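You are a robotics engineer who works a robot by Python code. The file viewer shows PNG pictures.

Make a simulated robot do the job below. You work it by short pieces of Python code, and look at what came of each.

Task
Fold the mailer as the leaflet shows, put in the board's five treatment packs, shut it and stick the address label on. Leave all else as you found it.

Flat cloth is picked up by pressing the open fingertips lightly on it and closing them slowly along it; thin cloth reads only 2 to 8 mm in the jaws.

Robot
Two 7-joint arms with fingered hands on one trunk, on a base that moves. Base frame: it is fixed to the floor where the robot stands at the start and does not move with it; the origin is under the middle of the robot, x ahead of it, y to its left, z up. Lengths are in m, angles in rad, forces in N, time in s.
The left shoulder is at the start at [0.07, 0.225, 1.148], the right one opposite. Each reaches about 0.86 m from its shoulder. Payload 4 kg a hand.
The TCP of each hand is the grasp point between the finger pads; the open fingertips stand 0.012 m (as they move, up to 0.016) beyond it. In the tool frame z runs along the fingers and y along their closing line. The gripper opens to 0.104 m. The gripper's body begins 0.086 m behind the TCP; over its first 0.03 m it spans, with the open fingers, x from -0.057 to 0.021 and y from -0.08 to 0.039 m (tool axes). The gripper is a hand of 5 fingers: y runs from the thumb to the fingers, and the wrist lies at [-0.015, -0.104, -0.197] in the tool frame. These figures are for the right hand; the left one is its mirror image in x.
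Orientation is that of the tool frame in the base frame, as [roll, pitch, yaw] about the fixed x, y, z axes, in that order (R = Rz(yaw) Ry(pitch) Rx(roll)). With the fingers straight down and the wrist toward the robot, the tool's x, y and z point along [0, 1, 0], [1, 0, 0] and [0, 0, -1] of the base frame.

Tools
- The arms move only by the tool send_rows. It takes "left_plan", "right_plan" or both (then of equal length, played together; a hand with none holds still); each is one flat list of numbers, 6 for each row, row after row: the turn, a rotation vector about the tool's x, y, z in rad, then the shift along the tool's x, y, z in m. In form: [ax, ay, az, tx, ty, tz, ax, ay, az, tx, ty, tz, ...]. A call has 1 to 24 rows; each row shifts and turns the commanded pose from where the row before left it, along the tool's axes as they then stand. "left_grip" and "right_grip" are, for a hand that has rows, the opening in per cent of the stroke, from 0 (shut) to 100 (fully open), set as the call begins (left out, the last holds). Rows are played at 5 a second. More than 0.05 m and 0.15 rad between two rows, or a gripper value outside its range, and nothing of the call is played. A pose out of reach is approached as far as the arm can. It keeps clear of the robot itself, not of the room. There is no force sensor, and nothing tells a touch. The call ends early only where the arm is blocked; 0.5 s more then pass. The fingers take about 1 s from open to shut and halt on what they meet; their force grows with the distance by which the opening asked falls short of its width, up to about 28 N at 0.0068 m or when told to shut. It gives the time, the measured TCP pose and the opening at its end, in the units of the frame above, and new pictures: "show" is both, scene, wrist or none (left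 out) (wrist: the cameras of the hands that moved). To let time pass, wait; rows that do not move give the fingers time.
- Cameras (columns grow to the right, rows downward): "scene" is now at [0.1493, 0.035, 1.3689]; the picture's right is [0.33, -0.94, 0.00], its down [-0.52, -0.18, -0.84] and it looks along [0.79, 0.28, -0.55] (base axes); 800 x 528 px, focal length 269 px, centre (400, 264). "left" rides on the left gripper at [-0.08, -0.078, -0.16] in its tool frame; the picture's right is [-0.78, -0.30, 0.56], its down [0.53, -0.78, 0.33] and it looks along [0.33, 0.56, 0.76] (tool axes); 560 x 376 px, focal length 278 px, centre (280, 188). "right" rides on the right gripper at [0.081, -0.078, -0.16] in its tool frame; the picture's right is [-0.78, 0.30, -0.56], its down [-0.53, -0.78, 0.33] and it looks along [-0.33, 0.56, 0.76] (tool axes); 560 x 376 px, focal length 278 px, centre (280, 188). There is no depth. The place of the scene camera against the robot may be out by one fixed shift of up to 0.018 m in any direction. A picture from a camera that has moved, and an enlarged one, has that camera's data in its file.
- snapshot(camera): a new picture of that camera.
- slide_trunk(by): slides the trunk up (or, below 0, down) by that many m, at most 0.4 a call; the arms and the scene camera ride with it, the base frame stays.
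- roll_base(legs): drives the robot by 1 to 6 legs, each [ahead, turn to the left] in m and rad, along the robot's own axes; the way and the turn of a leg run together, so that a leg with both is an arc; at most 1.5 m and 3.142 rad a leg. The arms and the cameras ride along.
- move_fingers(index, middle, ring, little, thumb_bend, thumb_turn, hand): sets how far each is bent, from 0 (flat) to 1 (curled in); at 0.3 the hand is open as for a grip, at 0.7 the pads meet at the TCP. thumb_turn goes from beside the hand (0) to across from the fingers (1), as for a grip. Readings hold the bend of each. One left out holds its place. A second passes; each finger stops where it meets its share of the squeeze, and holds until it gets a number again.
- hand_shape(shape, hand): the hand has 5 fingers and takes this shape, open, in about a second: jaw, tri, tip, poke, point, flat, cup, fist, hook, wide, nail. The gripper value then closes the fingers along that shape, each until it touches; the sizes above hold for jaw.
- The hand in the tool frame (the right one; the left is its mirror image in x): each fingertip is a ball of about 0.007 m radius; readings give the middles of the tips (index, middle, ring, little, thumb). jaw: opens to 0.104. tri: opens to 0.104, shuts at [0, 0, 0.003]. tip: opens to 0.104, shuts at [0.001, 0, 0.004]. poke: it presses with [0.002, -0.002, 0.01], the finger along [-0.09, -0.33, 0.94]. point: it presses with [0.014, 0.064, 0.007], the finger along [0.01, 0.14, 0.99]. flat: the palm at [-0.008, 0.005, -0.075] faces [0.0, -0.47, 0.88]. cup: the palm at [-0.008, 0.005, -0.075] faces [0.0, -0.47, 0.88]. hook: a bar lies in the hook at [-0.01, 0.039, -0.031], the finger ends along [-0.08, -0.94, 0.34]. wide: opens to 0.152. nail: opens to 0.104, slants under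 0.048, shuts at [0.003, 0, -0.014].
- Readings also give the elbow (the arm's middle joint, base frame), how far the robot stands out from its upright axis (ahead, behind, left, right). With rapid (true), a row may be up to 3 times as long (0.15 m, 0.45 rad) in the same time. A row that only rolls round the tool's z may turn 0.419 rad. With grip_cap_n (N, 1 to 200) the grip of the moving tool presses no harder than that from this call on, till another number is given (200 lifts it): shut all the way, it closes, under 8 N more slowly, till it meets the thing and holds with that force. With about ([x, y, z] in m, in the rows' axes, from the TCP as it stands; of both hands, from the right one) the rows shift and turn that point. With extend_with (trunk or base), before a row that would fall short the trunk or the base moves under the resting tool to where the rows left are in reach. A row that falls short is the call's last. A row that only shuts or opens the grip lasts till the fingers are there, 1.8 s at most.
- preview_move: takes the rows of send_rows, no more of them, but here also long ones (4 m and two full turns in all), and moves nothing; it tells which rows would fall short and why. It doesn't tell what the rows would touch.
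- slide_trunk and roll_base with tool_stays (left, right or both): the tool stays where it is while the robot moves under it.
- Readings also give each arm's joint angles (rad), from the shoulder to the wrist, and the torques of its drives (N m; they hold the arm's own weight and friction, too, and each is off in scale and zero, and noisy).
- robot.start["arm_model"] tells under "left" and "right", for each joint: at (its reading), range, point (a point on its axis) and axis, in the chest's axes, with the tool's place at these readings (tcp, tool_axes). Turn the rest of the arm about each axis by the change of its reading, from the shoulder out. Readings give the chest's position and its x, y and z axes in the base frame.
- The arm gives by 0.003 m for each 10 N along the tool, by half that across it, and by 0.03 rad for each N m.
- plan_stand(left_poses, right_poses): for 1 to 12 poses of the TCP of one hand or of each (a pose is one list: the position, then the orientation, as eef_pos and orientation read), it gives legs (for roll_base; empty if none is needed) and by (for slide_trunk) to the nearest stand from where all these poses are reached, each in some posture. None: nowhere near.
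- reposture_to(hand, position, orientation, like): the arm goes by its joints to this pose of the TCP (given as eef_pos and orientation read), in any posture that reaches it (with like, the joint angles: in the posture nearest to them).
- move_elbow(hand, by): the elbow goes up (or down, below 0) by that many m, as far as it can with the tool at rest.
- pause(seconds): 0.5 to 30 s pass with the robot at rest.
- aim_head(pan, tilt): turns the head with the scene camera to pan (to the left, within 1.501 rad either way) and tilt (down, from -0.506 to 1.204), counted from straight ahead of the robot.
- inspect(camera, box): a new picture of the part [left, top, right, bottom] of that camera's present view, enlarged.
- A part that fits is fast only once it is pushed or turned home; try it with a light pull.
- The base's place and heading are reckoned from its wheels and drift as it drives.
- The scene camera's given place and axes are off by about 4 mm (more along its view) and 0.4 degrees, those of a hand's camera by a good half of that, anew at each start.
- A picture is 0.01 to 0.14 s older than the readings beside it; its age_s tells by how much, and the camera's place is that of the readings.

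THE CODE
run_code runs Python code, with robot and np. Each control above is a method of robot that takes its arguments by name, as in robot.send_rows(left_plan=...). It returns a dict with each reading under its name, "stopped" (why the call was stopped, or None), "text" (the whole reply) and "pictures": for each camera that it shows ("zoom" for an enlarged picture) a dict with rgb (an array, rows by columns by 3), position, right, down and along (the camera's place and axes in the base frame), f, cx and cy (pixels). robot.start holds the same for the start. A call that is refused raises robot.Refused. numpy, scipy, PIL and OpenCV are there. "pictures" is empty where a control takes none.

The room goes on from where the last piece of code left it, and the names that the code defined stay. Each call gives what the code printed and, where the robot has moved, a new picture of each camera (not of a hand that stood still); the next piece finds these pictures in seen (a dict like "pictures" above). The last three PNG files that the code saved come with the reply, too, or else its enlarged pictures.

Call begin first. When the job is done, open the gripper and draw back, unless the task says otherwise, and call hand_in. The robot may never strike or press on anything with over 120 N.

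Request:
begin()

```text
The code runs in /workdir/runs/start0.
clock: 0.0
left_eef_pos: [0.5037, 0.3462, 1.0259]
left_orientation: [3.141, -0.001, 1.573]
left_gripper_width: 0.1039
left_shape: jaw
left_bend: [0.3, 0.3, 0.3, 0.3, 0.3, 0.97]
left_fingertips: [[-0.0065, 0.0576, 0.0031], [0.0104, 0.0589, 0.005], [0.0281, 0.0606, -0.0011], [0.0425, 0.0574, -0.0188], [0.0002, -0.0588, 0.0016]]
left_joint angles: [0.71, 0.962, -0.169, 2.063, 0.99, -1.777, 0.503]
left_joint torques: [10.68, 6.41, 4.84, 1.47, -0.56, 0.63, 0.0]
left_elbow: [0.2097, 0.4962, 1.0183]
right_eef_pos: [0.5907, -0.1534, 1.0956]
right_orientation: [3.141, 0.001, 1.572]
right_gripper_width: 0.1034
right_shape: jaw
right_bend: [0.3, 0.3, 0.3, 0.3, 0.3, 0.97]
right_fingertips: [[0.0054, 0.0575, 0.0031], [-0.0107, 0.0584, 0.004], [-0.0282, 0.059, -0.0006], [-0.0436, 0.0571, -0.0188], [0.0007, -0.0588, 0.0019]]
right_joint angles: [1.225, 0.368, -0.564, 1.735, 0.649, -2.011, 0.653]
right_joint torques: [16.7, 1.24, 4.91, 2.37, -0.31, 0.69, 0.15]
right_elbow: [0.3686, -0.3334, 1.0578]
trunk travel left (down, up): [-0.643, 0.297]
robot x, y, heading: [0.0002, -0.0003, -0.004]
stands out: [0.667, 0.27, 0.574, 0.409]
chest position: [0.0005, 0.0008, 1.1476]
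chest axes: [[1.0, 0.0, -0.0002], [0.0, 1.0, -0.0001], [0.0002, 0.0001, 1.0]]
head pan, tilt: [0.339, 0.581]
at 0 s; pictures: scene, right, left
```

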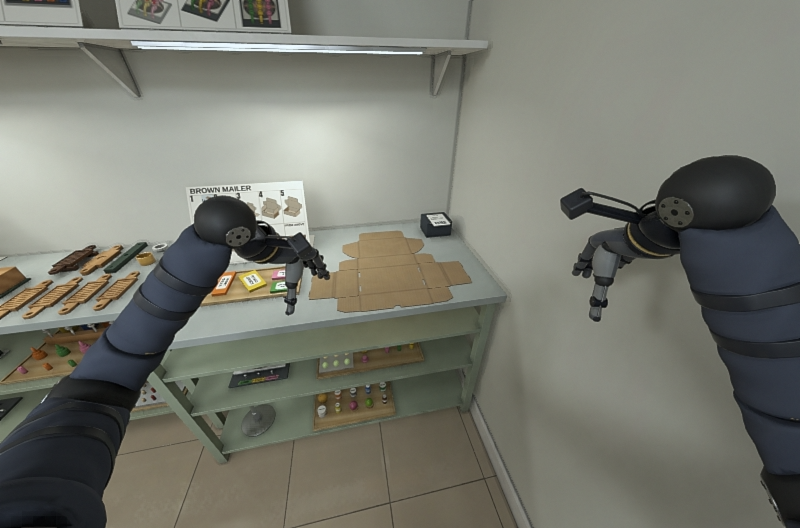

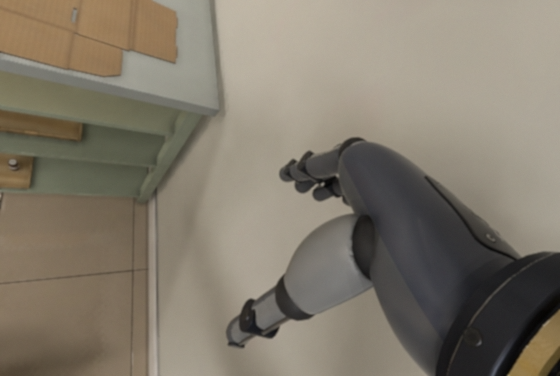

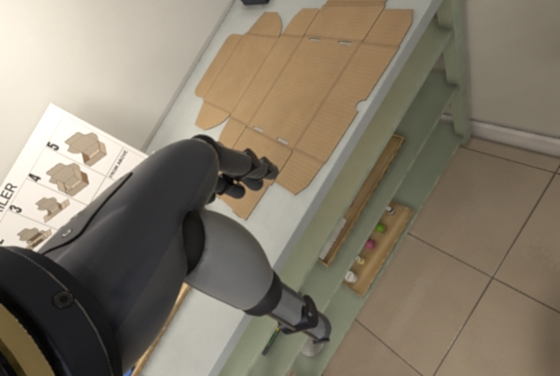

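```python
import json, os
print(os.getcwd(), os.listdir('.'))
s=robot.start
print(s.keys())
print(s['arm_model'])
for k,p in s['pictures'].items():
    print(k,{a:b for a,b in p.items() if a!='rgb'})
r=robot.inspect(camera='scene',box=[170,170,330,275])
r=robot.inspect(camera='scene',box=[290,200,490,330])
print(r['text'])
```

```text
/workdir/runs/start0 ['now.json', '.link', '.new', '.mark', '.shown', 'printed.txt', 'pics']
dict_keys(['stopped', 'text', 'clock', 'left_eef_pos', 'left_orientation', 'left_gripper_width', 'left_shape', 'left_bend', 'left_fingertips', 'left_joint angles', 'left_joint torques', 'left_elbow', 'right_eef_pos', 'right_orientation', 'right_gripper_width', 'right_shape', 'right_bend', 'right_fingertips', 'right_joint angles', 'right_joint torques', 'right_elbow', 'trunk travel left (down, up)', 'robot x, y, heading', 'stands out', 'chest position', 'chest axes', 'head pan, tilt', 'pictures', 'arm_model'])
{'left': {'at': [0.71087, 0.96203, -0.1693, 2.06211, 0.98908, -1.77657, 0.50335], 'range': [[-1.15192, 2.96706], [-0.40143, 2.56563], [-2.56563, 2.56563], [0.03491, 2.51327], [-2.86234, 2.86234], [-2.00713, 2.00713], [-3.00197, 3.00197]], 'point': [[0.0698, 0.1549, 0.0001], [0.0698, 0.2249, 0.0001], [0.1067, 0.3061, -0.0428], [0.2097, 0.4937, -0.1321], [0.2799, 0.4604, -0.0673], [0.3984, 0.3609, 0.0759], [0.4315, 0.3609, 0.032]], 'axis': [[0.0, -1.0, -0.0001], [0.7577, -0.0001, 0.6526], [-0.3732, -0.8204, 0.4332], [0.4001, -0.5636, -0.7227], [-0.562, 0.4721, -0.6792], [-0.3851, -0.876, -0.2903], [-0.6018, 0.0, 0.7986]], 'slides': [False, False, False, False, False, False, False], 'tcp': [0.5028, 0.3459, -0.1213], 'tool_axes': [[-0.0001, 1.0, 0.0], [1.0, 0.0001, 0.0], [0.0, 0.0, -1.0]]}, 'right': {'at': [1.22505, 0.36792, -0.56339, 1.73433, 0.64891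, -2.0101, 0.65345], 'range': [[-1.15192, 2.96706], [-0.40143, 2.56563], [-2.56563, 2.56563], [0.03491, 2.51327], [-2.86234, 2.86234], [-2.00713, 2.00713], [-3.00197, 3.00197]], 'point': [[0.0698, -0.1551, 0.0001], [0.0698, -0.2251, 0.0001], [0.1567, -0.2607, -0.0312], [0.3688, -0.3339, -0.0896], [0.4192, -0.2848, -0.0169], [0.4862, -0.1688, 0.1459], [0.5193, -0.1688, 0.102]], 'axis': [[0.0, -1.0, -0.0001], [-0.3387, 0.0001, -0.9409], [0.8779, -0.3597, -0.3161], [-0.1053, -0.7889, 0.6054], [0.318, 0.5501, 0.7722], [0.4855, -0.794, 0.3658], [0.6019, 0.0001, -0.7986]], 'slides': [False, False, False, False, False, False, False], 'tcp': [0.5907, -0.1538, -0.0514], 'tool_axes': [[0.0, 1.0, 0.0001], [1.0, 0.0, 0.0001], [0.0001, 0.0001, -1.0]]}}
scene {'position': array([0.1493, 0.035 , 1.3689]), 'right': array([ 0.3325, -0.9431,  0.    ]), 'down': array([-0.518 , -0.1827, -0.8357]), 'along': array([ 0.7881,  0.2779, -0.5492]), 'f': 269.1, 'cx': 400.0, 'cy': 264.0, 'age_s': 0.129}
right {'position': array([ 0.5133, -0.0739,  1.2557]), 'right': array([ 0.2974, -0.7762,  0.5561]), 'down': array([-0.7763, -0.5355, -0.3325]), 'along': array([ 0.5559, -0.3328, -0.7618]), 'f': 277.5, 'cx': 280.0, 'cy': 188.0, 'age_s': 0.111}
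left {'position': array([0.4248, 0.2655, 1.1854]), 'right': array([-0.2967, -0.7769, -0.5555]), 'down': array([-0.7771,  0.5345, -0.3324]), 'along': array([ 0.5551,  0.333 , -0.7622]), 'f': 277.5, 'cx': 280.0, 'cy': 188.0, 'age_s': 0.117}
4.00 times; it has an f, cx and cy of its own
at 0 s; pictures: 002_zoom.png, 003_zoom.png
```

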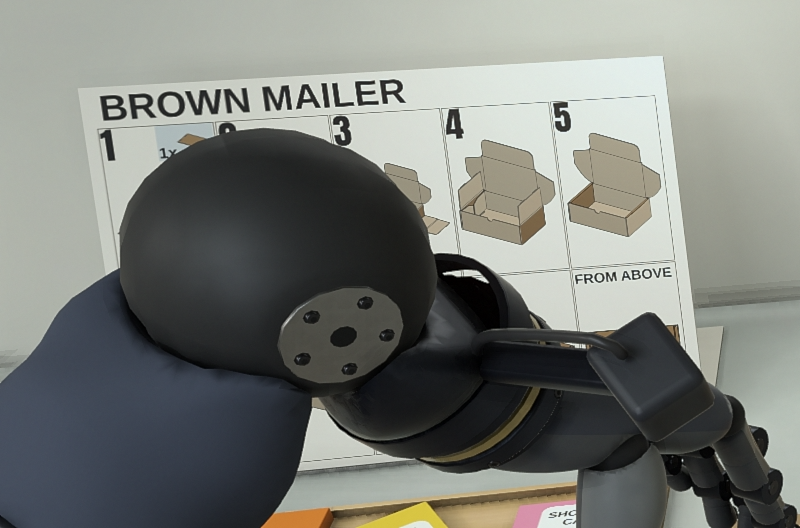

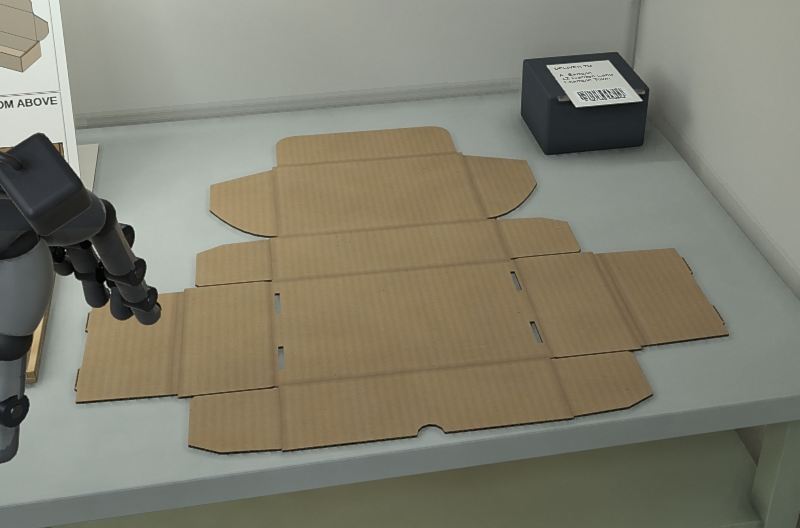

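```python
import time
src = r'''
import numpy as np, cv2, time
from scipy.spatial.transform import Rotation as Rot
from PIL import Image
np.set_printoptions(precision=4, suppress=True, linewidth=160)
ST={}
def upd(r):
    global ST
    for k,v in r.items():
        if k not in ('pictures',): ST[k]=v
    if r.get('stopped'): print('STOPPED:',r['stopped'])
    return r
def pose(h):
    return np.array(ST[h+'_eef_pos'],float), Rot.from_euler('xyz',ST[h+'_orientation']).as_matrix()
def ray(p,u,v):
    d=np.array(p['along'])+np.array(p['right'])*(u-p['cx'])/p['f']+np.array(p['down'])*(v-p['cy'])/p['f']
    return np.array(p['position'],float), d/np.linalg.norm(d)
def onz(p,u,v,z):
    o,d=ray(p,u,v); return o+d*(z-o[2])/d[2]
def proj(p,X):
    X=np.array(X,float)-np.array(p['position'])
    z=X@np.array(p['along'])
    return np.stack([p['cx']+p['f']*(X@np.array(p['right']))/z, p['cy']+p['f']*(X@np.array(p['down']))/z],-1)
def tri(*obs):
    A=np.zeros((3,3));b=np.zeros(3);rs=[]
    for p,u,v in obs:
        o,d=ray(p,u,v);M=np.eye(3)-np.outer(d,d);A+=M;b+=M@o;rs.append((o,M))
    X=np.linalg.solve(A,b)
    return X,[round(float(np.linalg.norm(M@(X-o))),4) for o,M in rs]
def save(img,name):
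    Image.fromarray(np.ascontiguousarray(img).astype(np.uint8)).save(name)
'''
open('h1.py','w').write(src); exec(src)
upd(robot.start)
S0=robot.start['pictures']
print(tri((S0['scene'],290+283/4,200+451/4),(S0['left'],296,195)))
print(tri((S0['scene'],290+728/4,200+335/4),(S0['right'],176,62)))
print(tri((S0['scene'],290+430/4,200+426/4),(S0['left'],357,104)))
print(tri((S0['scene'],507,296),(S0['right'],218,109)))
```

```text
(array([0.7583, 0.4277, 0.692 ]), [0.0276, 0.0276])
(array([1.005 , 0.0489, 0.7481]), [0.0022, 0.0022])
(array([0.7424, 0.2476, 0.8063]), [0.009, 0.009])
(array([ 0.9651, -0.0781,  0.7526]), [0.0002, 0.0002])
at 0 s; pictures: none, as the robot has not moved
```

```python
src = r'''
CMD={}
def sync(h=None):
    for k in ([h] if h else ['left','right']):
        CMD[k]=pose(k)
def interp(p0,R0,p1,R1,n):
    rv=Rot.from_matrix(R0.T@R1).as_rotvec()
    return [(p0+(p1-p0)*i/n, R0@Rot.from_rotvec(rv*i/n).as_matrix()) for i in range(1,n+1)]
def nsteps(p0,R0,p1,R1,dl,da):
    return max(1,int(np.ceil(np.linalg.norm(p1-p0)/dl-1e-9)),int(np.ceil(np.linalg.norm(Rot.from_matrix(R0.T@R1).as_rotvec())/da-1e-9)))
def rows_of(start,seq):
    p,R=start;out=[]
    for q,Q in seq:
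        out+=list(Rot.from_matrix(R.T@Q).as_rotvec())+list(R.T@(q-p));p,R=q,Q
    return [float(x) for x in out]
def expand(start,wps,dl,da):
    p,R=start;seq=[]
    for q,Q in wps:
        q=p if q is None else np.array(q,float); Q=R if Q is None else Q
        seq+=interp(p,R,q,Q,nsteps(p,R,q,Q,dl,da));p,R=q,Q
    return seq
def err(h):
    p,R=pose(h);q,Q=CMD[h]
    return p-q, Rot.from_matrix(R@Q.T).as_rotvec()
def play(seqs,grips={},quiet=False,**kw):
    n=max(len(s) for s in seqs.values())
    seqs={h:s+[s[-1]]*(n-len(s)) for h,s in seqs.items()}
    r=None
    for i in range(0,n,24):
        a={}
        for h,s in seqs.items():
            a[h+'_plan']=rows_of(CMD[h],s[i:i+24])
            if i==0 and grips.get(h) is not None: a[h+'_grip']=float(grips[h])
        r=robot.send_rows(**a,**kw);upd(r)
        for h,s in seqs.items(): CMD[h]=s[i:i+24][-1]
        if r['stopped']:
            print(r['text'][-500:])
            for h in seqs:
                print(h,'wanted',CMD[h][0],'is',pose(h)[0]); sync(h)
            return r
    if not quiet:
        for h in seqs:
            e=err(h);print(h,'at',pose(h)[0],'err mm',np.round(e[0]*1000,1),'rot',np.round(e[1],3),'w',ST[h+'_gripper_width'])
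    return r
def go(h,*wps,dl=0.04,da=0.12,grip=None,**kw):
    return play({h:expand(CMD[h],wps,dl,da)},{h:grip},**kw)
def go2(wl,wr,dl=0.04,da=0.12,gl=None,gr=None,**kw):
    sl=[];sr=[];cl=CMD['left'];cr=CMD['right']
    for a,b in zip(wl,wr):
        a=(cl[0] if a[0] is None else np.array(a[0],float), cl[1] if a[1] is None else a[1])
        b=(cr[0] if b[0] is None else np.array(b[0],float), cr[1] if b[1] is None else b[1])
        n=max(nsteps(*cl,*a,dl,da),nsteps(*cr,*b,dl,da))
        sl+=interp(*cl,*a,n);sr+=interp(*cr,*b,n);cl=a;cr=b
    return play({'left':sl,'right':sr},{'left':gl,'right':gr},**kw)
def prev(h,*wps,dl=0.05,da=0.15,start=None):
    p,R=start or CMD[h];seq=[]
    for q,Q in wps:
        q=p if q is None else np.array(q,float); Q=R if Q is None else Q
        seq.append((q,Q));p,R=q,Q
    r=robot.preview_move(**{h+'_plan':rows_of(CMD[h],seq)})
    return r
def Rz(a): return Rot.from_euler('z',a,degrees=True).as_matrix()
def Ry(a): return Rot.from_euler('y',a,degrees=True).as_matrix()
def Rx(a): return Rot.from_euler('x',a,degrees=True).as_matrix()
RD=np.array([[0,1,0],[1,0,0],[0,0,-1.]]).T
def snap(c):
    r=robot.snapshot(camera=c); return r['pictures'][c]
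def zoom(c,box):
    r=robot.inspect(camera=c,box=[int(x) for x in box]); return r['pictures']['zoom']
'''
open('h2.py','w').write(src); exec(src)
sync()
r=go('left',([0.40,0.55,1.03],None))
print(r['text'])
```

```text
left at [0.4013 0.5509 1.0299] err mm [ 1.3  0.9 -0.1] rot [-0.002 -0.     0.   ] w 0.1039
clock: 1.9
left_eef_pos: [0.4013, 0.5509, 1.0299]
left_orientation: [3.141, 0.001, 1.573]
left_gripper_width: 0.1039
left_shape: jaw
left_bend: [0.3, 0.3, 0.3, 0.3, 0.3, 0.97]
left_fingertips: [[-0.0065, 0.0576, 0.0031], [0.0104, 0.0589, 0.005], [0.0281, 0.0606, -0.0011], [0.0425, 0.0574, -0.0188], [0.0002, -0.0588, 0.0016]]
left_joint angles: [0.019, 1.073, 0.791, 1.854, 1.211, -1.77, -0.082]
left_joint torques: [6.11, 11.79, 4.05, 2.3, -0.18, 0.64, 0.02]
left_elbow: [0.0881, 0.5244, 1.0018]
right_eef_pos: [0.5911, -0.1535, 1.0952]
right_orientation: [3.141, 0.001, 1.572]
right_gripper_width: 0.1034
right_shape: jaw
right_bend: [0.3, 0.3, 0.3, 0.3, 0.3, 0.97]
right_fingertips: [[0.0054, 0.0575, 0.0031], [-0.0107, 0.0584, 0.004], [-0.0282, 0.059, -0.0006], [-0.0436, 0.0571, -0.0188], [0.0007, -0.0588, 0.0019]]
right_joint angles: [1.229, 0.367, -0.564, 1.731, 0.649, -2.012, 0.653]
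right_joint torques: [17.04, 1.17, 5.14, 2.92, -0.34, 0.59, 0.09]
right_elbow: [0.3693, -0.3346, 1.0567]
left joints allow a turn about the tool's z of: [1.396, -3.491]
trunk travel left (down, up): [-0.643, 0.297]
robot x, y, heading: [0.0002, -0.0003, -0.004]
stands out: [0.668, 0.27, 0.613, 0.409]
chest position: [0.0004, 0.0005, 1.1467]
chest axes: [[1.0, 0.0, -0.0004], [0.0, 1.0, 0.0002], [0.0004, -0.0002, 1.0]]
head pan, tilt: [0.339, 0.581]
at 2 s; pictures: scene, left
```

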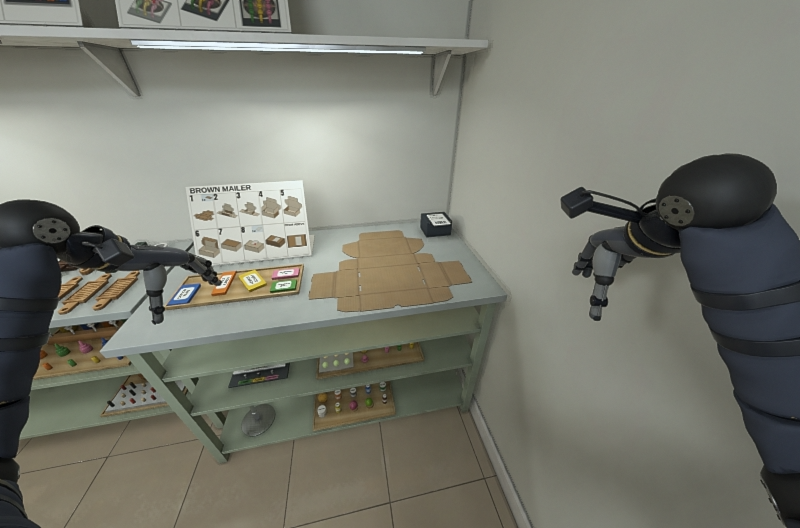

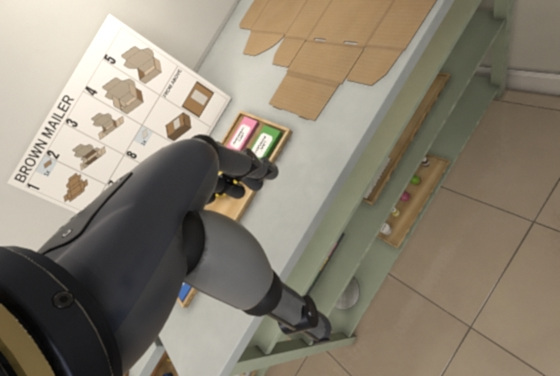

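```python
S1=seen
z1=zoom('scene',[180,175,320,267])
z2=zoom('scene',[160,235,320,335])
sc=seen['scene']
for uv in [(507,296),(101,352),(450,220),(311,299),(471,283),(337,311),(452,299),(359,235),(401,231),(427,238),(452,236),(167,307),(300,292),(303,265)]:
    print(uv,onz(sc,*uv,0.752))
```

```text
(507, 296) [ 0.9638 -0.0779  0.752 ]
(101, 352) [0.3359 0.9823 0.752 ]
(450, 220) [1.5427 0.2324 0.752 ]
(311, 299) [0.7206 0.5642 0.752 ]
(471, 283) [0.9982 0.0512 0.752 ]
(337, 311) [0.698 0.448 0.752]
(452, 299) [0.8834 0.102  0.752 ]
(359, 235) [1.2123 0.6261 0.752 ]
(401, 231) [1.3238 0.4435 0.752 ]
(427, 238) [1.2937 0.2987 0.752 ]
(452, 236) [1.3553 0.1874 0.752 ]
(167, 307) [0.5257 0.9951 0.752 ]
(300, 292) [0.74   0.6242 0.752 ]
(303, 265) [0.8917 0.7224 0.752 ]
at 2 s; pictures: 006_zoom.png, 007_zoom.png
```

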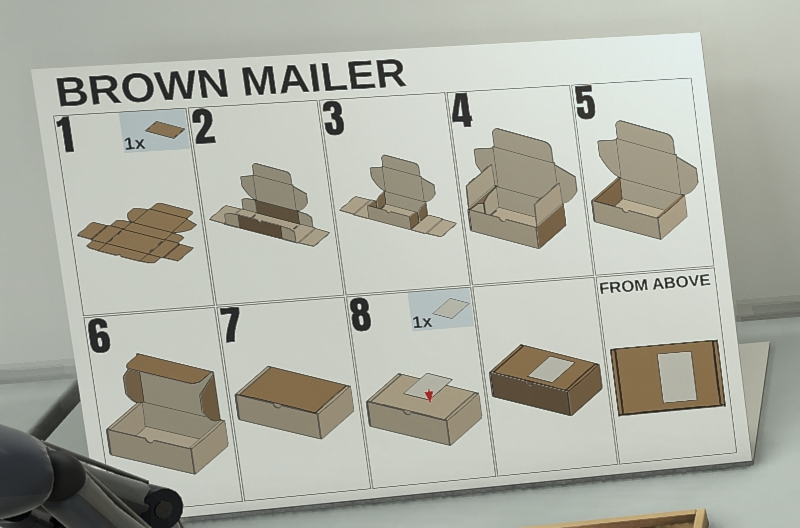

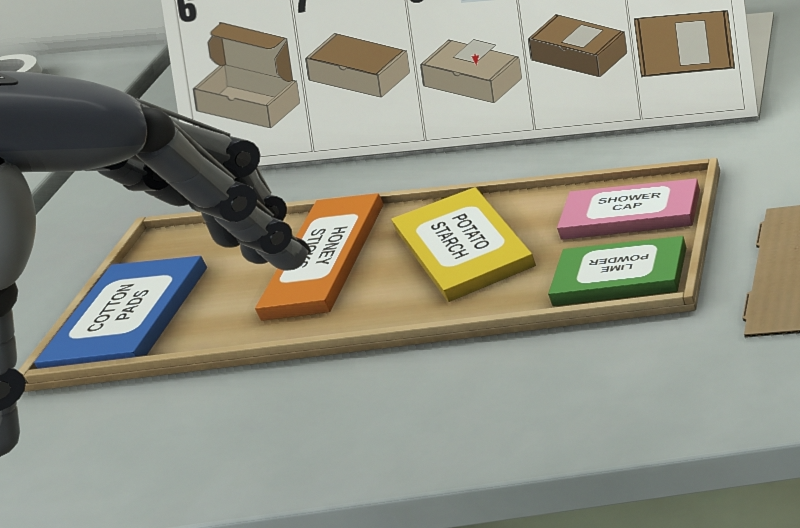

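```python
for uv in [(472,410),(515,528),(462,408),(222,463)]:
    print(uv,onz(sc,*uv,0.0))
r=upd(robot.aim_head(pan=0.0,tilt=1.2)); Sd=r['pictures']['scene']
save(Sd['rgb'],'a.png')
r=upd(robot.aim_head(pan=0.55,tilt=0.6)); 
```

```text
(472, 410) [ 0.962  -0.0652  0.    ]
(515, 528) [ 0.5707 -0.2689  0.    ]
(462, 408) [ 0.9554 -0.0159  0.    ]
(222, 463) [0.3662 0.9333 0.    ]
at 5 s; pictures: scene, a.png
```

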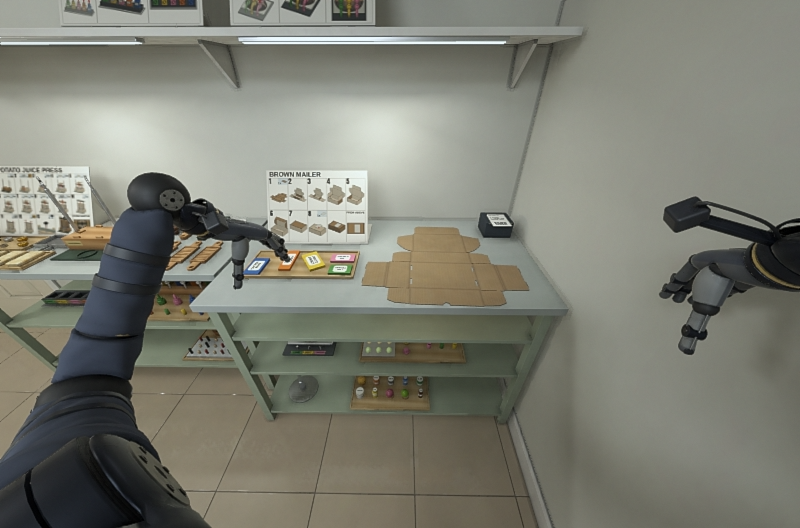

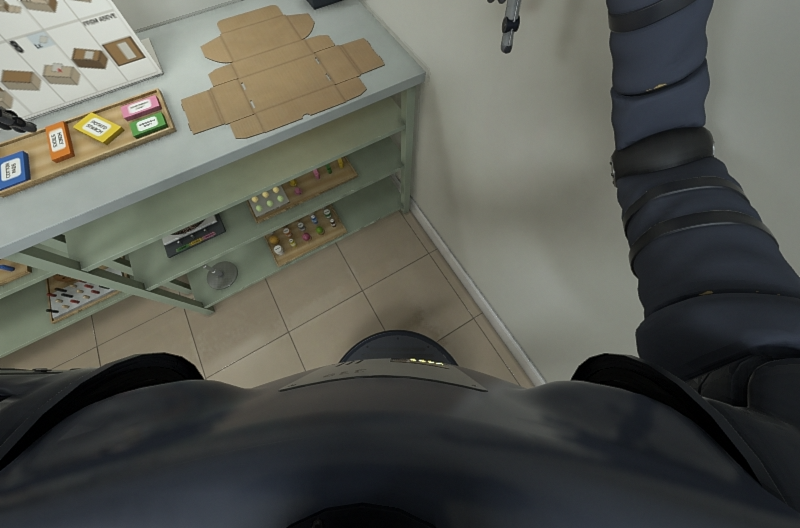

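```python
r=upd(robot.slide_trunk(by=0.12)); 
r=upd(robot.roll_base(legs=[[0,0.535],[0.33,0]]))
print(r['text'])
S2=r['pictures']['scene']
r=upd(robot.aim_head(pan=-0.2,tilt=0.85)); S3=r['pictures']['scene']
sync()
```

```text
clock: 10.8
left_eef_pos: [0.3374, 0.8486, 1.1497]
left_orientation: [-3.141, 0.0, 2.113]
left_gripper_width: 0.1039
left_shape: jaw
left_bend: [0.3, 0.3, 0.3, 0.3, 0.3, 0.97]
left_fingertips: [[-0.0065, 0.0576, 0.0031], [0.0104, 0.0589, 0.005], [0.0281, 0.0606, -0.0011], [0.0425, 0.0574, -0.0188], [0.0002, -0.0588, 0.0016]]
left_joint angles: [0.021, 1.066, 0.789, 1.855, 1.206, -1.77, -0.084]
left_joint torques: [5.29, 11.81, 4.43, 1.63, 0.04, 0.66, 0.02]
left_elbow: [0.0856, 0.665, 1.1254]
right_eef_pos: [0.8636, 0.3431, 1.2148]
right_orientation: [-3.141, 0.0, 2.112]
right_gripper_width: 0.1034
right_shape: jaw
right_bend: [0.3, 0.3, 0.3, 0.3, 0.3, 0.97]
right_fingertips: [[0.0054, 0.0575, 0.0031], [-0.0107, 0.0584, 0.004], [-0.0282, 0.059, -0.0006], [-0.0436, 0.0571, -0.0188], [0.0007, -0.0588, 0.0019]]
right_joint angles: [1.223, 0.367, -0.564, 1.733, 0.648, -2.009, 0.653]
right_joint torques: [16.54, 1.19, 4.93, 1.99, -0.21, 0.68, 0.08]
right_elbow: [0.7649, 0.0758, 1.1773]
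trunk travel left (down, up): [-0.763, 0.177]
robot x, y, heading: [0.2772, 0.1729, 0.543]
stands out: [0.669, 0.27, 0.613, 0.408]
chest position: [0.279, 0.1704, 1.2676]
chest axes: [[0.857, 0.5154, -0.0013], [-0.5154, 0.857, -0.0002], [0.001, 0.0008, 1.0]]
head pan, tilt: [0.55, 0.599]
at 12 s; pictures: scene, right, left
```

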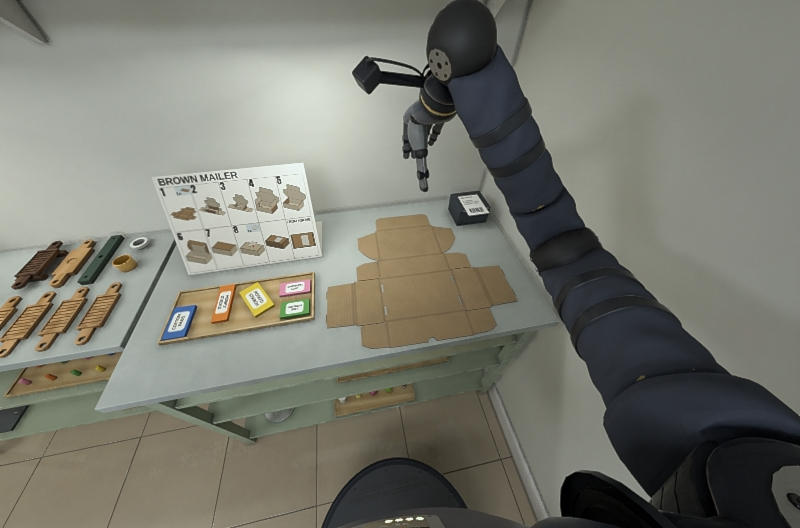

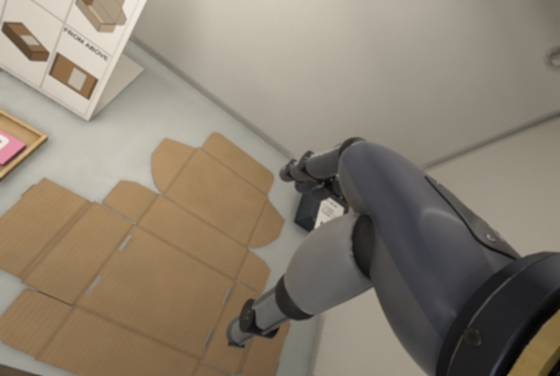

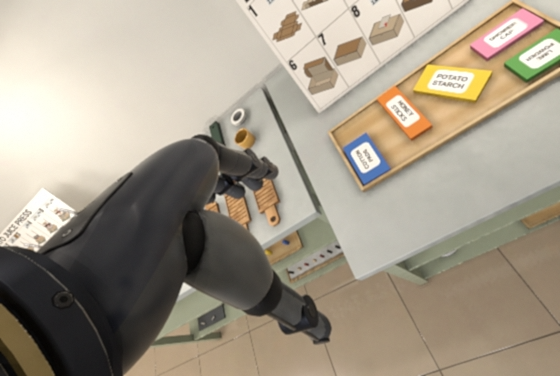

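```python
S4=seen
za=zoom('scene',[150,165,250,231]); save(za['rgb'],'a.png')
zb=zoom('scene',[225,165,325,231]); save(zb['rgb'],'b.png')
zc=zoom('scene',[175,205,325,290]); save(zc['rgb'],'c.png')
```

```text
at 12 s; pictures: a.png, b.png, c.png
```

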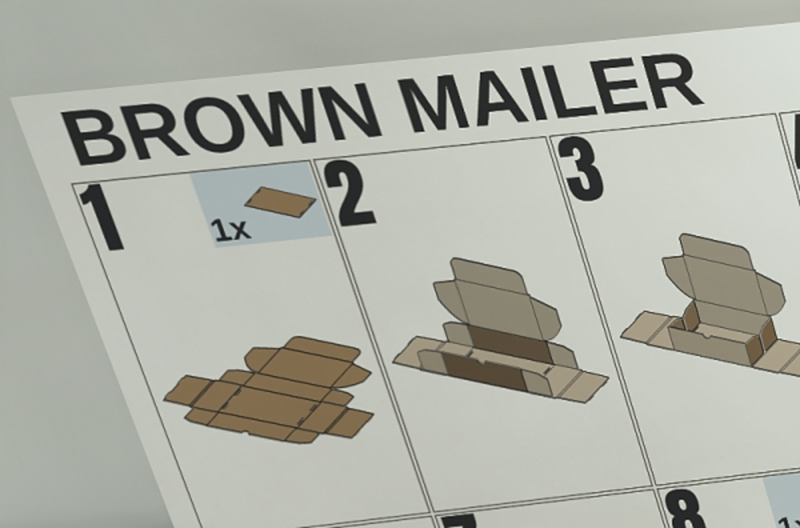

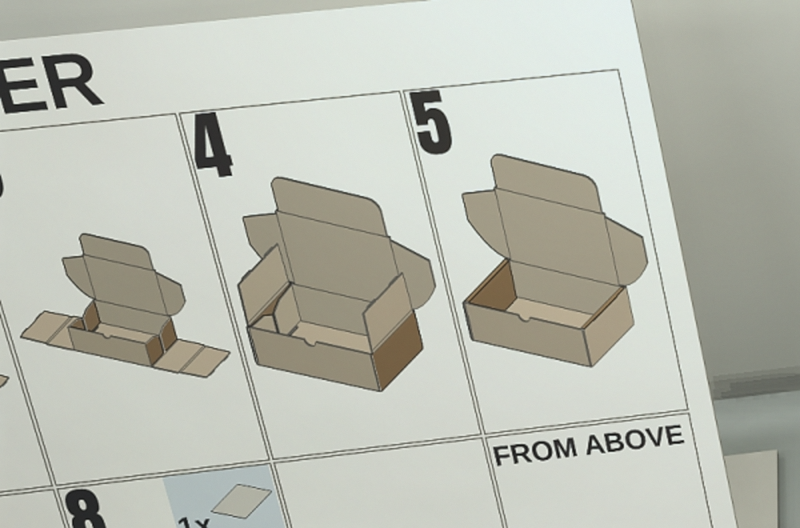

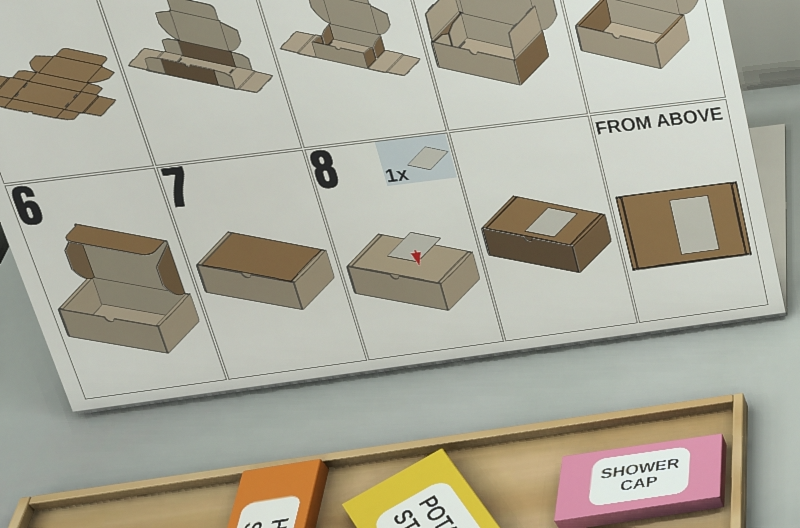

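```python
zm=zoom('scene',[315,208,535,353]); save(zm['rgb'],'a.png')
zl=zoom('scene',[430,180,510,233]); save(zl['rgb'],'b.png')
zp=zoom('scene',[155,260,325,350]); save(zp['rgb'],'c.png')
```

```text
at 12 s; pictures: a.png, b.png, c.png
```

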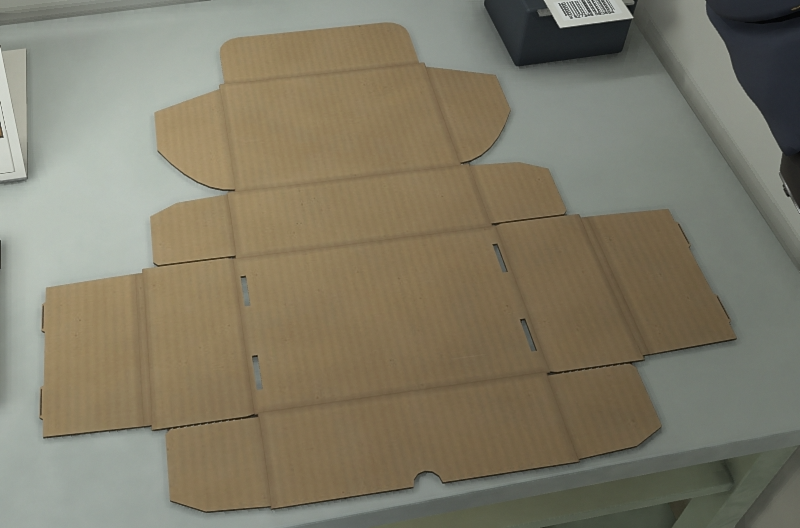

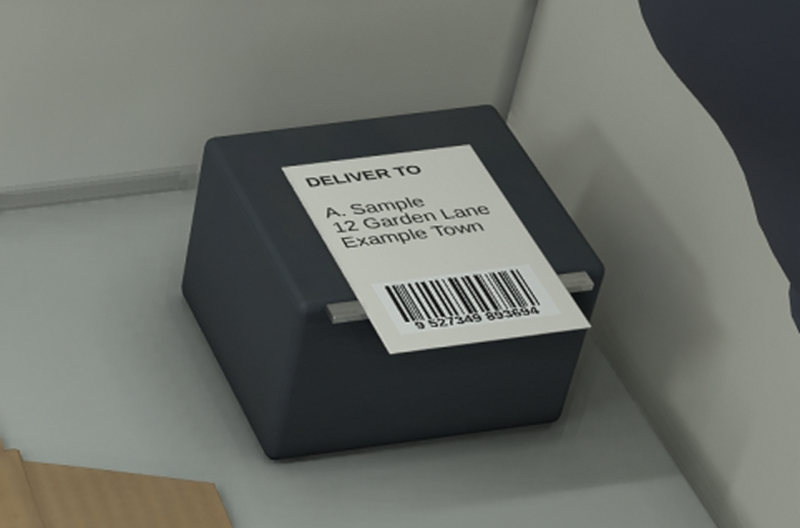

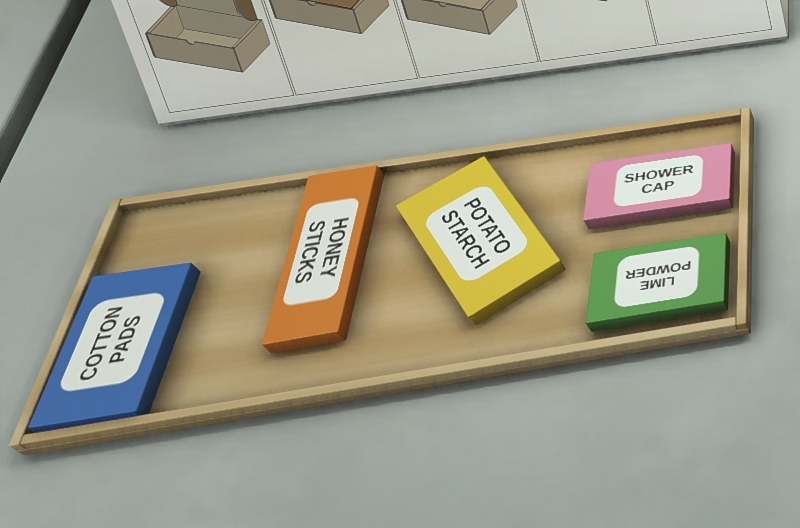

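```python
zr=zoom('right',[0,120,330,376]); print(zr['rgb'].shape,zr['f'],zr['cx'],zr['cy'])
save(zr['rgb'],'a.png')
zr2=zoom('right',[40,160,200,320]); save(zr2['rgb'],'b.png')
zl2=zoom('left',[320,0,560,200]); save(zl2['rgb'],'c.png')
```

```text
(376, 560, 3) 407.6 411.2 99.9
at 12 s; pictures: a.png, b.png, c.png
```

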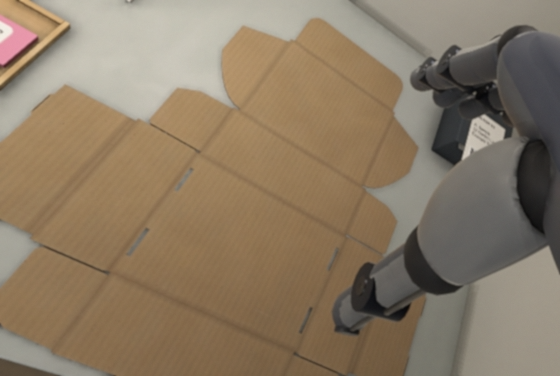

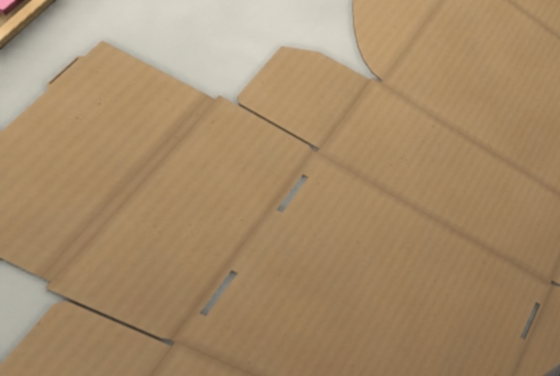

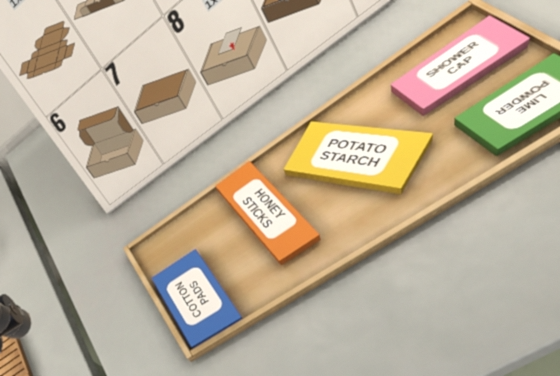

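```python
for a,b in [((245,291),(184.5,179)),((256.5,372),(137.5,241.5)),((500,258),(333,259)),((528.5,335),(305,320)),((47,288),(66,85)),((155,112),(243,26))]:
    print(tri((zm,*a),(zr,*b)))
src=r'''
def ortho(p,z,x0,x1,y0,y1,res=0.001,F=None,grid=0.05):
    # picture: up = +x, left = +y (frame F=(origin2d, angle))
    xs=np.arange(x1,x0,-res);ys=np.arange(y1,y0,-res)
    X,Y=np.meshgrid(xs,ys,indexing='ij')
    P=np.stack([X,Y,np.full_like(X,z)],-1)
    if F is not None: P=P@F[1].T+F[0]
    uv=proj(p,P).astype(np.float32)
    im=cv2.remap(np.ascontiguousarray(p['rgb']),uv[...,0]-0.5,uv[...,1]-0.5,cv2.INTER_CUBIC)
    if grid:
        for g in np.arange(np.ceil(x0/grid)*grid,x1,grid):
            r=int(round((x1-g)/res))
            for c in range(0,im.shape[1],6): im[min(r,im.shape[0]-1),c]=(0,0,255)
            cv2.putText(im,'%.2f'%g,(2,r-2),0,0.4,(255,0,0),1)
        for g in np.arange(np.ceil(y0/grid)*grid,y1,grid):
            c=int(round((y1-g)/res))
            for r in range(0,im.shape[0],6): im[r,min(c,im.shape[1]-1)]=(0,0,255)
            cv2.putText(im,'%.2f'%g,(c+2,12),0,0.4,(255,0,0),1)
    return im
'''
open('h3.py','w').write(src); exec(src)
F0=(np.array([0.2772,0.1729,0]),Rz(np.degrees(0.543)))
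save(ortho(zm,0.753,0.42,1.02,-0.52,0.16,res=0.0007,F=F0),'a.png')
save(ortho(S4['scene'],0.75,0.35,1.25,-0.7,0.75,res=0.0013,F=F0,grid=0.1),'b.png')
```

```text
(array([0.8642, 0.4395, 0.7789]), [0.007, 0.007])
(array([0.7891, 0.3989, 0.7843]), [0.007, 0.007])
(array([0.9705, 0.2388, 0.7873]), [0.0087, 0.0087])
(array([0.8971, 0.1997, 0.7889]), [0.0082, 0.0082])
(array([0.8091, 0.6045, 0.7766]), [0.0051, 0.0051])
(array([1.0474, 0.6149, 0.7714]), [0.0056, 0.0056])
at 12 s; pictures: a.png, b.png
```

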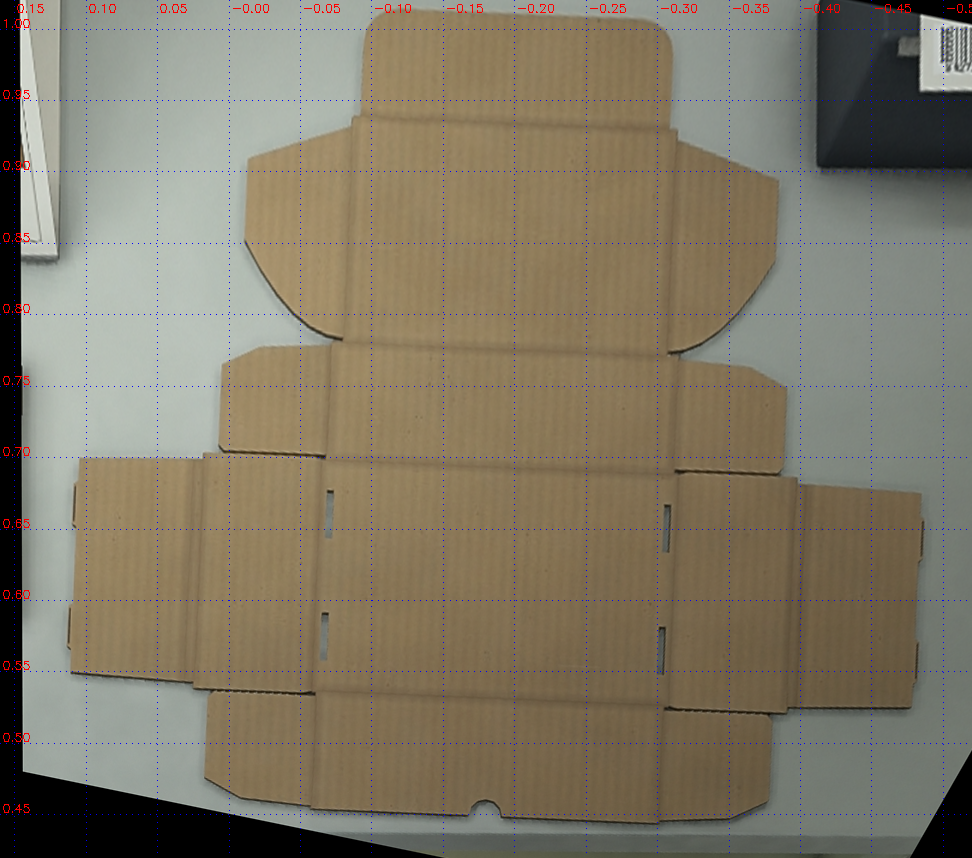

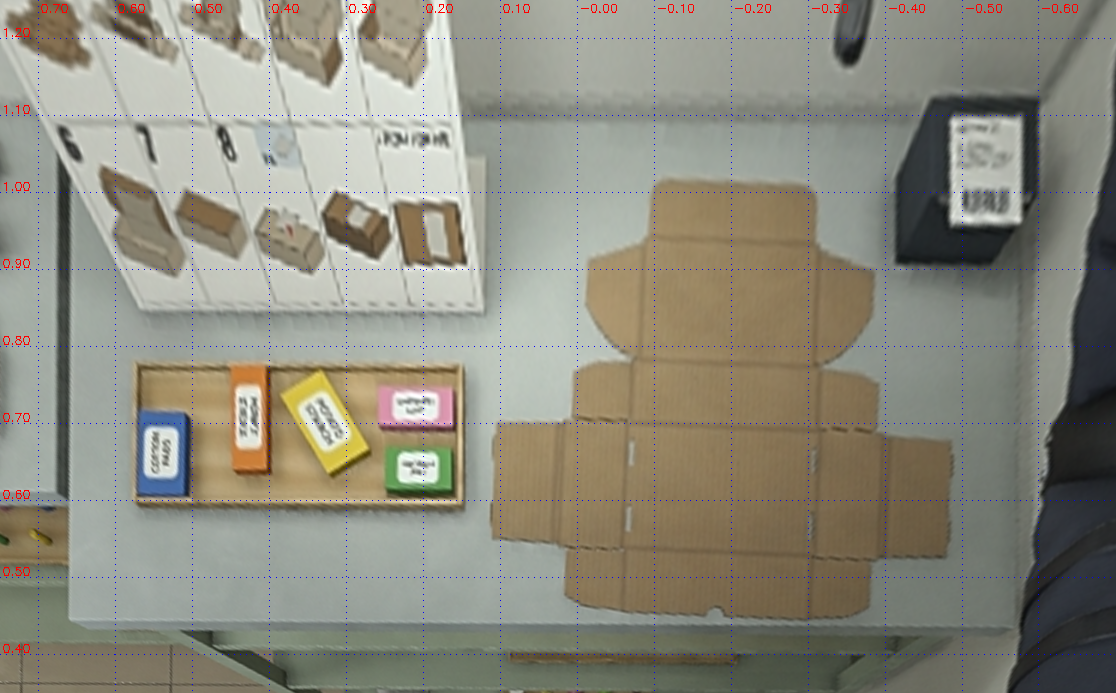

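```python
src=r'''
from scipy.optimize import least_squares
AM=robot.start['arm_model']
def rod(a,t):
    K=np.array([[0,-a[2],a[1]],[a[2],0,-a[0]],[-a[1],a[0],0]])
    return np.eye(3)+np.sin(t)*K+(1-np.cos(t))*K@K
_AX={h:[np.array(a)/np.linalg.norm(a) for a in AM[h]['axis']] for h in AM}
def fk(h,q):
    m=AM[h];R=np.eye(3);t=np.zeros(3);pts=[];axs=[]
    for i in range(7):
        a=_AX[h][i];p=np.array(m['point'][i])
        pts.append(R@p+t);axs.append(R@a)
        Ri=rod(a,q[i]-m['at'][i]);t=t+R@(p-Ri@p);R=R@Ri
    return R@np.array(m['tcp'])+t, R@np.array(m['tool_axes']).T, np.array(pts), np.array(axs)
def chest():
    return np.array(ST['chest position']), np.array(ST['chest axes']).T
def fkb(h,q=None):
    if q is None: q=ST[h+'_joint angles']
    c,C=chest();p,R,pts,axs=fk(h,q)
    return C@p+c,C@R,pts@C.T+c,axs@C.T
def ik(h,p,R,q0=None,dz=0,w=0.02,marg=0.03):
    c,C=chest();c=c+[0,0,dz]
    pc=C.T@(np.array(p)-c);Rc=C.T@R
    rg=np.array(AM[h]['range']);lo=rg[:,0]+marg;hi=rg[:,1]-marg
    q0=np.clip(np.array(ST[h+'_joint angles'] if q0 is None else q0,float),lo+1e-4,hi-1e-4)
    def f(q):
        a,A,_,_=fk(h,q)
        return np.r_[(a-pc)*10,Rot.from_matrix(A@Rc.T).as_rotvec()*2,w*(q-q0)]
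    s=least_squares(f,q0,bounds=(lo,hi),max_nfev=60)
    e=f(s.x);_,_,pts,_=fk(h,s.x)
    return s.x,np.linalg.norm(e[:3])/10,np.linalg.norm(e[3:6])/2,pts@C.T+c
'''
open('h4.py','w').write(src); exec(src)
for h in ('left','right'):
    a=fkb(h); print(a[0],pose(h)[0],a[2][3],ST[h+'_elbow']); print(a[1].round(3)); 
    p,R=pose(h); print((a[2]-p)@R)
r=prev('right',(pose('right')[0]+[0,0,-0.3],None)); print(r)
```

```text
[0.3367 0.8482 1.1506] [0.336  0.8467 1.1508] [0.0833 0.6615 1.1222] [0.0856, 0.665, 1.1254]
[[-0.516  0.857  0.   ]
 [ 0.857  0.516  0.   ]
 [ 0.     0.    -1.   ]]
[[-0.3943 -0.3293 -0.1179]
 [-0.3243 -0.3293 -0.1178]
 [-0.2375 -0.3283 -0.0702]
 [-0.0283 -0.312   0.0284]
 [-0.0014 -0.2423 -0.0398]
 [ 0.0159 -0.1029 -0.197 ]
 [ 0.0159 -0.0698 -0.1531]]
[0.8628 0.3434 1.2157] [0.8636 0.3427 1.2167] [0.7652 0.0745 1.1782] [0.7645, 0.0745, 1.1768]
[[-0.516  0.857 -0.002]
 [ 0.857  0.516 -0.001]
 [-0.    -0.002 -1.   ]]
[[-0.0008 -0.5215 -0.0521]
 [-0.0708 -0.5214 -0.0521]
 [-0.1063 -0.4346 -0.0206]
 [-0.1792 -0.2226  0.0384]
 [-0.1301 -0.1719 -0.0341]
 [-0.014  -0.1043 -0.1966]
 [-0.014  -0.0713 -0.1526]]
{'stopped': None, 'text': 'every row is in reach\nright fingertips at the last pose, as now bent (base frame): [[0.909, 0.377, 0.913], [0.919, 0.363, 0.912], [0.928, 0.349, 0.916], [0.934, 0.335, 0.935], [0.812, 0.312, 0.914]]', 'every row is in reach': '', 'right fingertips at the last pose, as now bent (base frame)': [[0.909, 0.377, 0.913], [0.919, 0.363, 0.912], [0.928, 0.349, 0.916], [0.934, 0.335, 0.935], [0.812, 0.312, 0.914]], 'pictures': {}}
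at 12 s; pictures: scene
```

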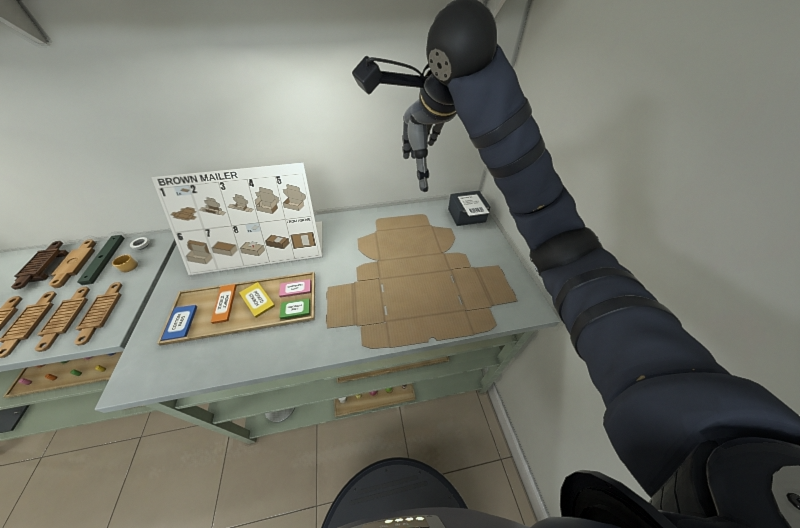

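```python
src=r'''
W0=np.array([0.2772,0.1729,0]);WR=Rz(np.degrees(0.543))
def toW(p): return WR.T@(np.array(p,float)-W0)
def toB(p): return WR@np.array(p,float)+W0
SCOFF=np.zeros(3)
def picW(p,scene=False):
    q=dict(p);q['position']=toW(p['position'])
    for k in ('right','down','along'): q[k]=WR.T@np.array(p[k])
    q['raw']=q['position'].copy(); q['scene']=scene
    return q
def pose(h):
    return toW(ST[h+'_eef_pos']), WR.T@Rot.from_euler('xyz',ST[h+'_orientation']).as_matrix()
def chest():
    return toW(ST['chest position']), WR.T@np.array(ST['chest axes']).T
def elbow(h): return toW(ST[h+'_elbow'])
def tips(h):
    p,R=pose(h); return np.array(ST[h+'_fingertips'])@R.T+p
def fixcam(p,c): return p
def snap(c):
    r=robot.snapshot(camera=c); return fixcam(picW(r['pictures'][c],c=='scene'),c)
def zoom(c,box):
    r=robot.inspect(camera=c,box=[int(x) for x in box]); return fixcam(picW(r['pictures']['zoom'],c=='scene'),c)
def repost(h,p,R,like=None):
    a=dict(hand=h,position=[float(x) for x in toB(p)],orientation=[float(x) for x in Rot.from_matrix(WR@R).as_euler('xyz')])
    if like is not None: a['like']=[float(x) for x in like]
    r=upd(robot.reposture_to(**a)); CMD[h]=(np.array(p,float),R)
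    e=err(h);print(h,'at',pose(h)[0],'err mm',np.round(e[0]*1000,1),'rot',np.round(e[1],3),'elbow',elbow(h))
    return r
def shape(h,s): return upd(robot.hand_shape(shape=s,hand=h))
def fing(h,**k): return upd(robot.move_fingers(hand=h,**{a:float(b) for a,b in k.items()}))
def grip(h,g,n=1,**k): return play({h:[CMD[h]]*n},{h:g},**k)
def wait(s=0.5): return upd(robot.pause(seconds=s))
def head(pan,tilt):
    r=upd(robot.aim_head(pan=pan,tilt=tilt)); return fixcam(picW(r['pictures']['scene'],True),'scene')
def status():
    for h in ('left','right'):
        print(h,pose(h)[0],'elbow',elbow(h),'q',ST[h+'_joint angles'],'bend',ST[h+'_bend'])
'''
open('h5.py','w').write(src); exec(src)
wait();sync();status()
go2([([0.38,0.2,1.05],RD)],[([0.45,-0.2,1.05],RD)])
status()
FT={}
for sh in ['nail','poke','point','flat','tip','hook','jaw']:
    r=shape('right',sh); print(sh,r['right_bend'],r['right_fingertips'])
```

```text
left [0.3985 0.5465 1.1508] elbow [0.0902 0.5203 1.1254] q [0.021, 1.068, 0.789, 1.855, 1.206, -1.77, -0.084] bend [0.3, 0.3, 0.3, 0.3, 0.3, 0.97]
right [ 0.5898 -0.1576  1.2167] elbow [ 0.3664 -0.336   1.1768] q [1.223, 0.367, -0.564, 1.733, 0.648, -2.009, 0.653] bend [0.3, 0.3, 0.3, 0.3, 0.3, 0.97]
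left at [0.3885 0.304  1.0805] err mm [  8.5 104.   30.5] rot [-0.    -0.001 -0.001] w 0.1039
right at [ 0.4789 -0.1906  1.0827] err mm [28.9  9.4 32.7] rot [-0.    -0.001 -0.002] w 0.1036
left [0.3885 0.304  1.0805] elbow [0.1047 0.5124 1.1099] q [0.103, 1.054, 0.171, 2.513, 0.976, -1.689, 0.719] bend [0.3, 0.3, 0.3, 0.3, 0.3, 0.97]
right [ 0.4789 -0.1906  1.0827] elbow [ 0.2636 -0.4644  1.1426] q [0.942, 0.834, -0.796, 2.274, 0.799, -1.758, 1.037] bend [0.3, 0.3, 0.3, 0.3, 0.3, 0.97]
nail [0.31, 0.92, 0.93, 0.93, 0.3, 0.97] [[0.0012, 0.0581, 0.0026], [-0.009, -0.0029, -0.0449], [-0.0245, -0.0072, -0.0513], [-0.0371, -0.0087, -0.057], [0.0007, -0.0588, 0.0019]]
poke [0.68, 0.9, 0.93, 0.92, 1.0, 0.92] [[0.0016, 0.005, 0.0045], [-0.0087, -0.003, -0.0417], [-0.0245, -0.0072, -0.0513], [-0.039, -0.0077, -0.0557], [0.0116, 0.001, -0.0376]]
point [0.27, 0.96, 0.96, 0.96, 1.0, 0.59] [[0.0137, 0.0616, 0.0021], [-0.0105, -0.0082, -0.0528], [-0.0253, -0.0112, -0.0562], [-0.0378, -0.01, -0.062], [0.0177, 0.0337, -0.027]]
flat [0.01, 0.06, 0.08, 0.14, 0.33, 0.13] [[0.0118, 0.0929, -0.0216], [-0.0114, 0.0982, -0.0122], [-0.0321, 0.0892, -0.0165], [-0.0561, 0.067, -0.0277], [0.0437, 0.0547, -0.0468]]
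tip [0.31, 0.9, 0.92, 0.92, 0.32, 0.93] [[0.0014, 0.0593, 0.0024], [-0.0086, -0.0021, -0.0418], [-0.0255, -0.0066, -0.0506], [-0.0377, -0.008, -0.0552], [0.0076, -0.0529, 0.0041]]
hook [0.58, 0.51, 0.55, 0.63, 0.77, 0.16] [[0.0086, 0.0342, -0.0158], [-0.0104, 0.0378, -0.0094], [-0.0289, 0.0339, -0.0141], [-0.0479, 0.0253, -0.0275], [0.0479, 0.0502, -0.0418]]
jaw [0.3, 0.33, 0.31, 0.29, 0.19, 0.92] [[0.0057, 0.0589, 0.0032], [-0.0109, 0.0559, 0.0023], [-0.0282, 0.0588, -0.0006], [-0.0446, 0.0583, -0.0204], [0.0055, -0.0543, 0.003]]
at 24 s; pictures: scene, right, left
```

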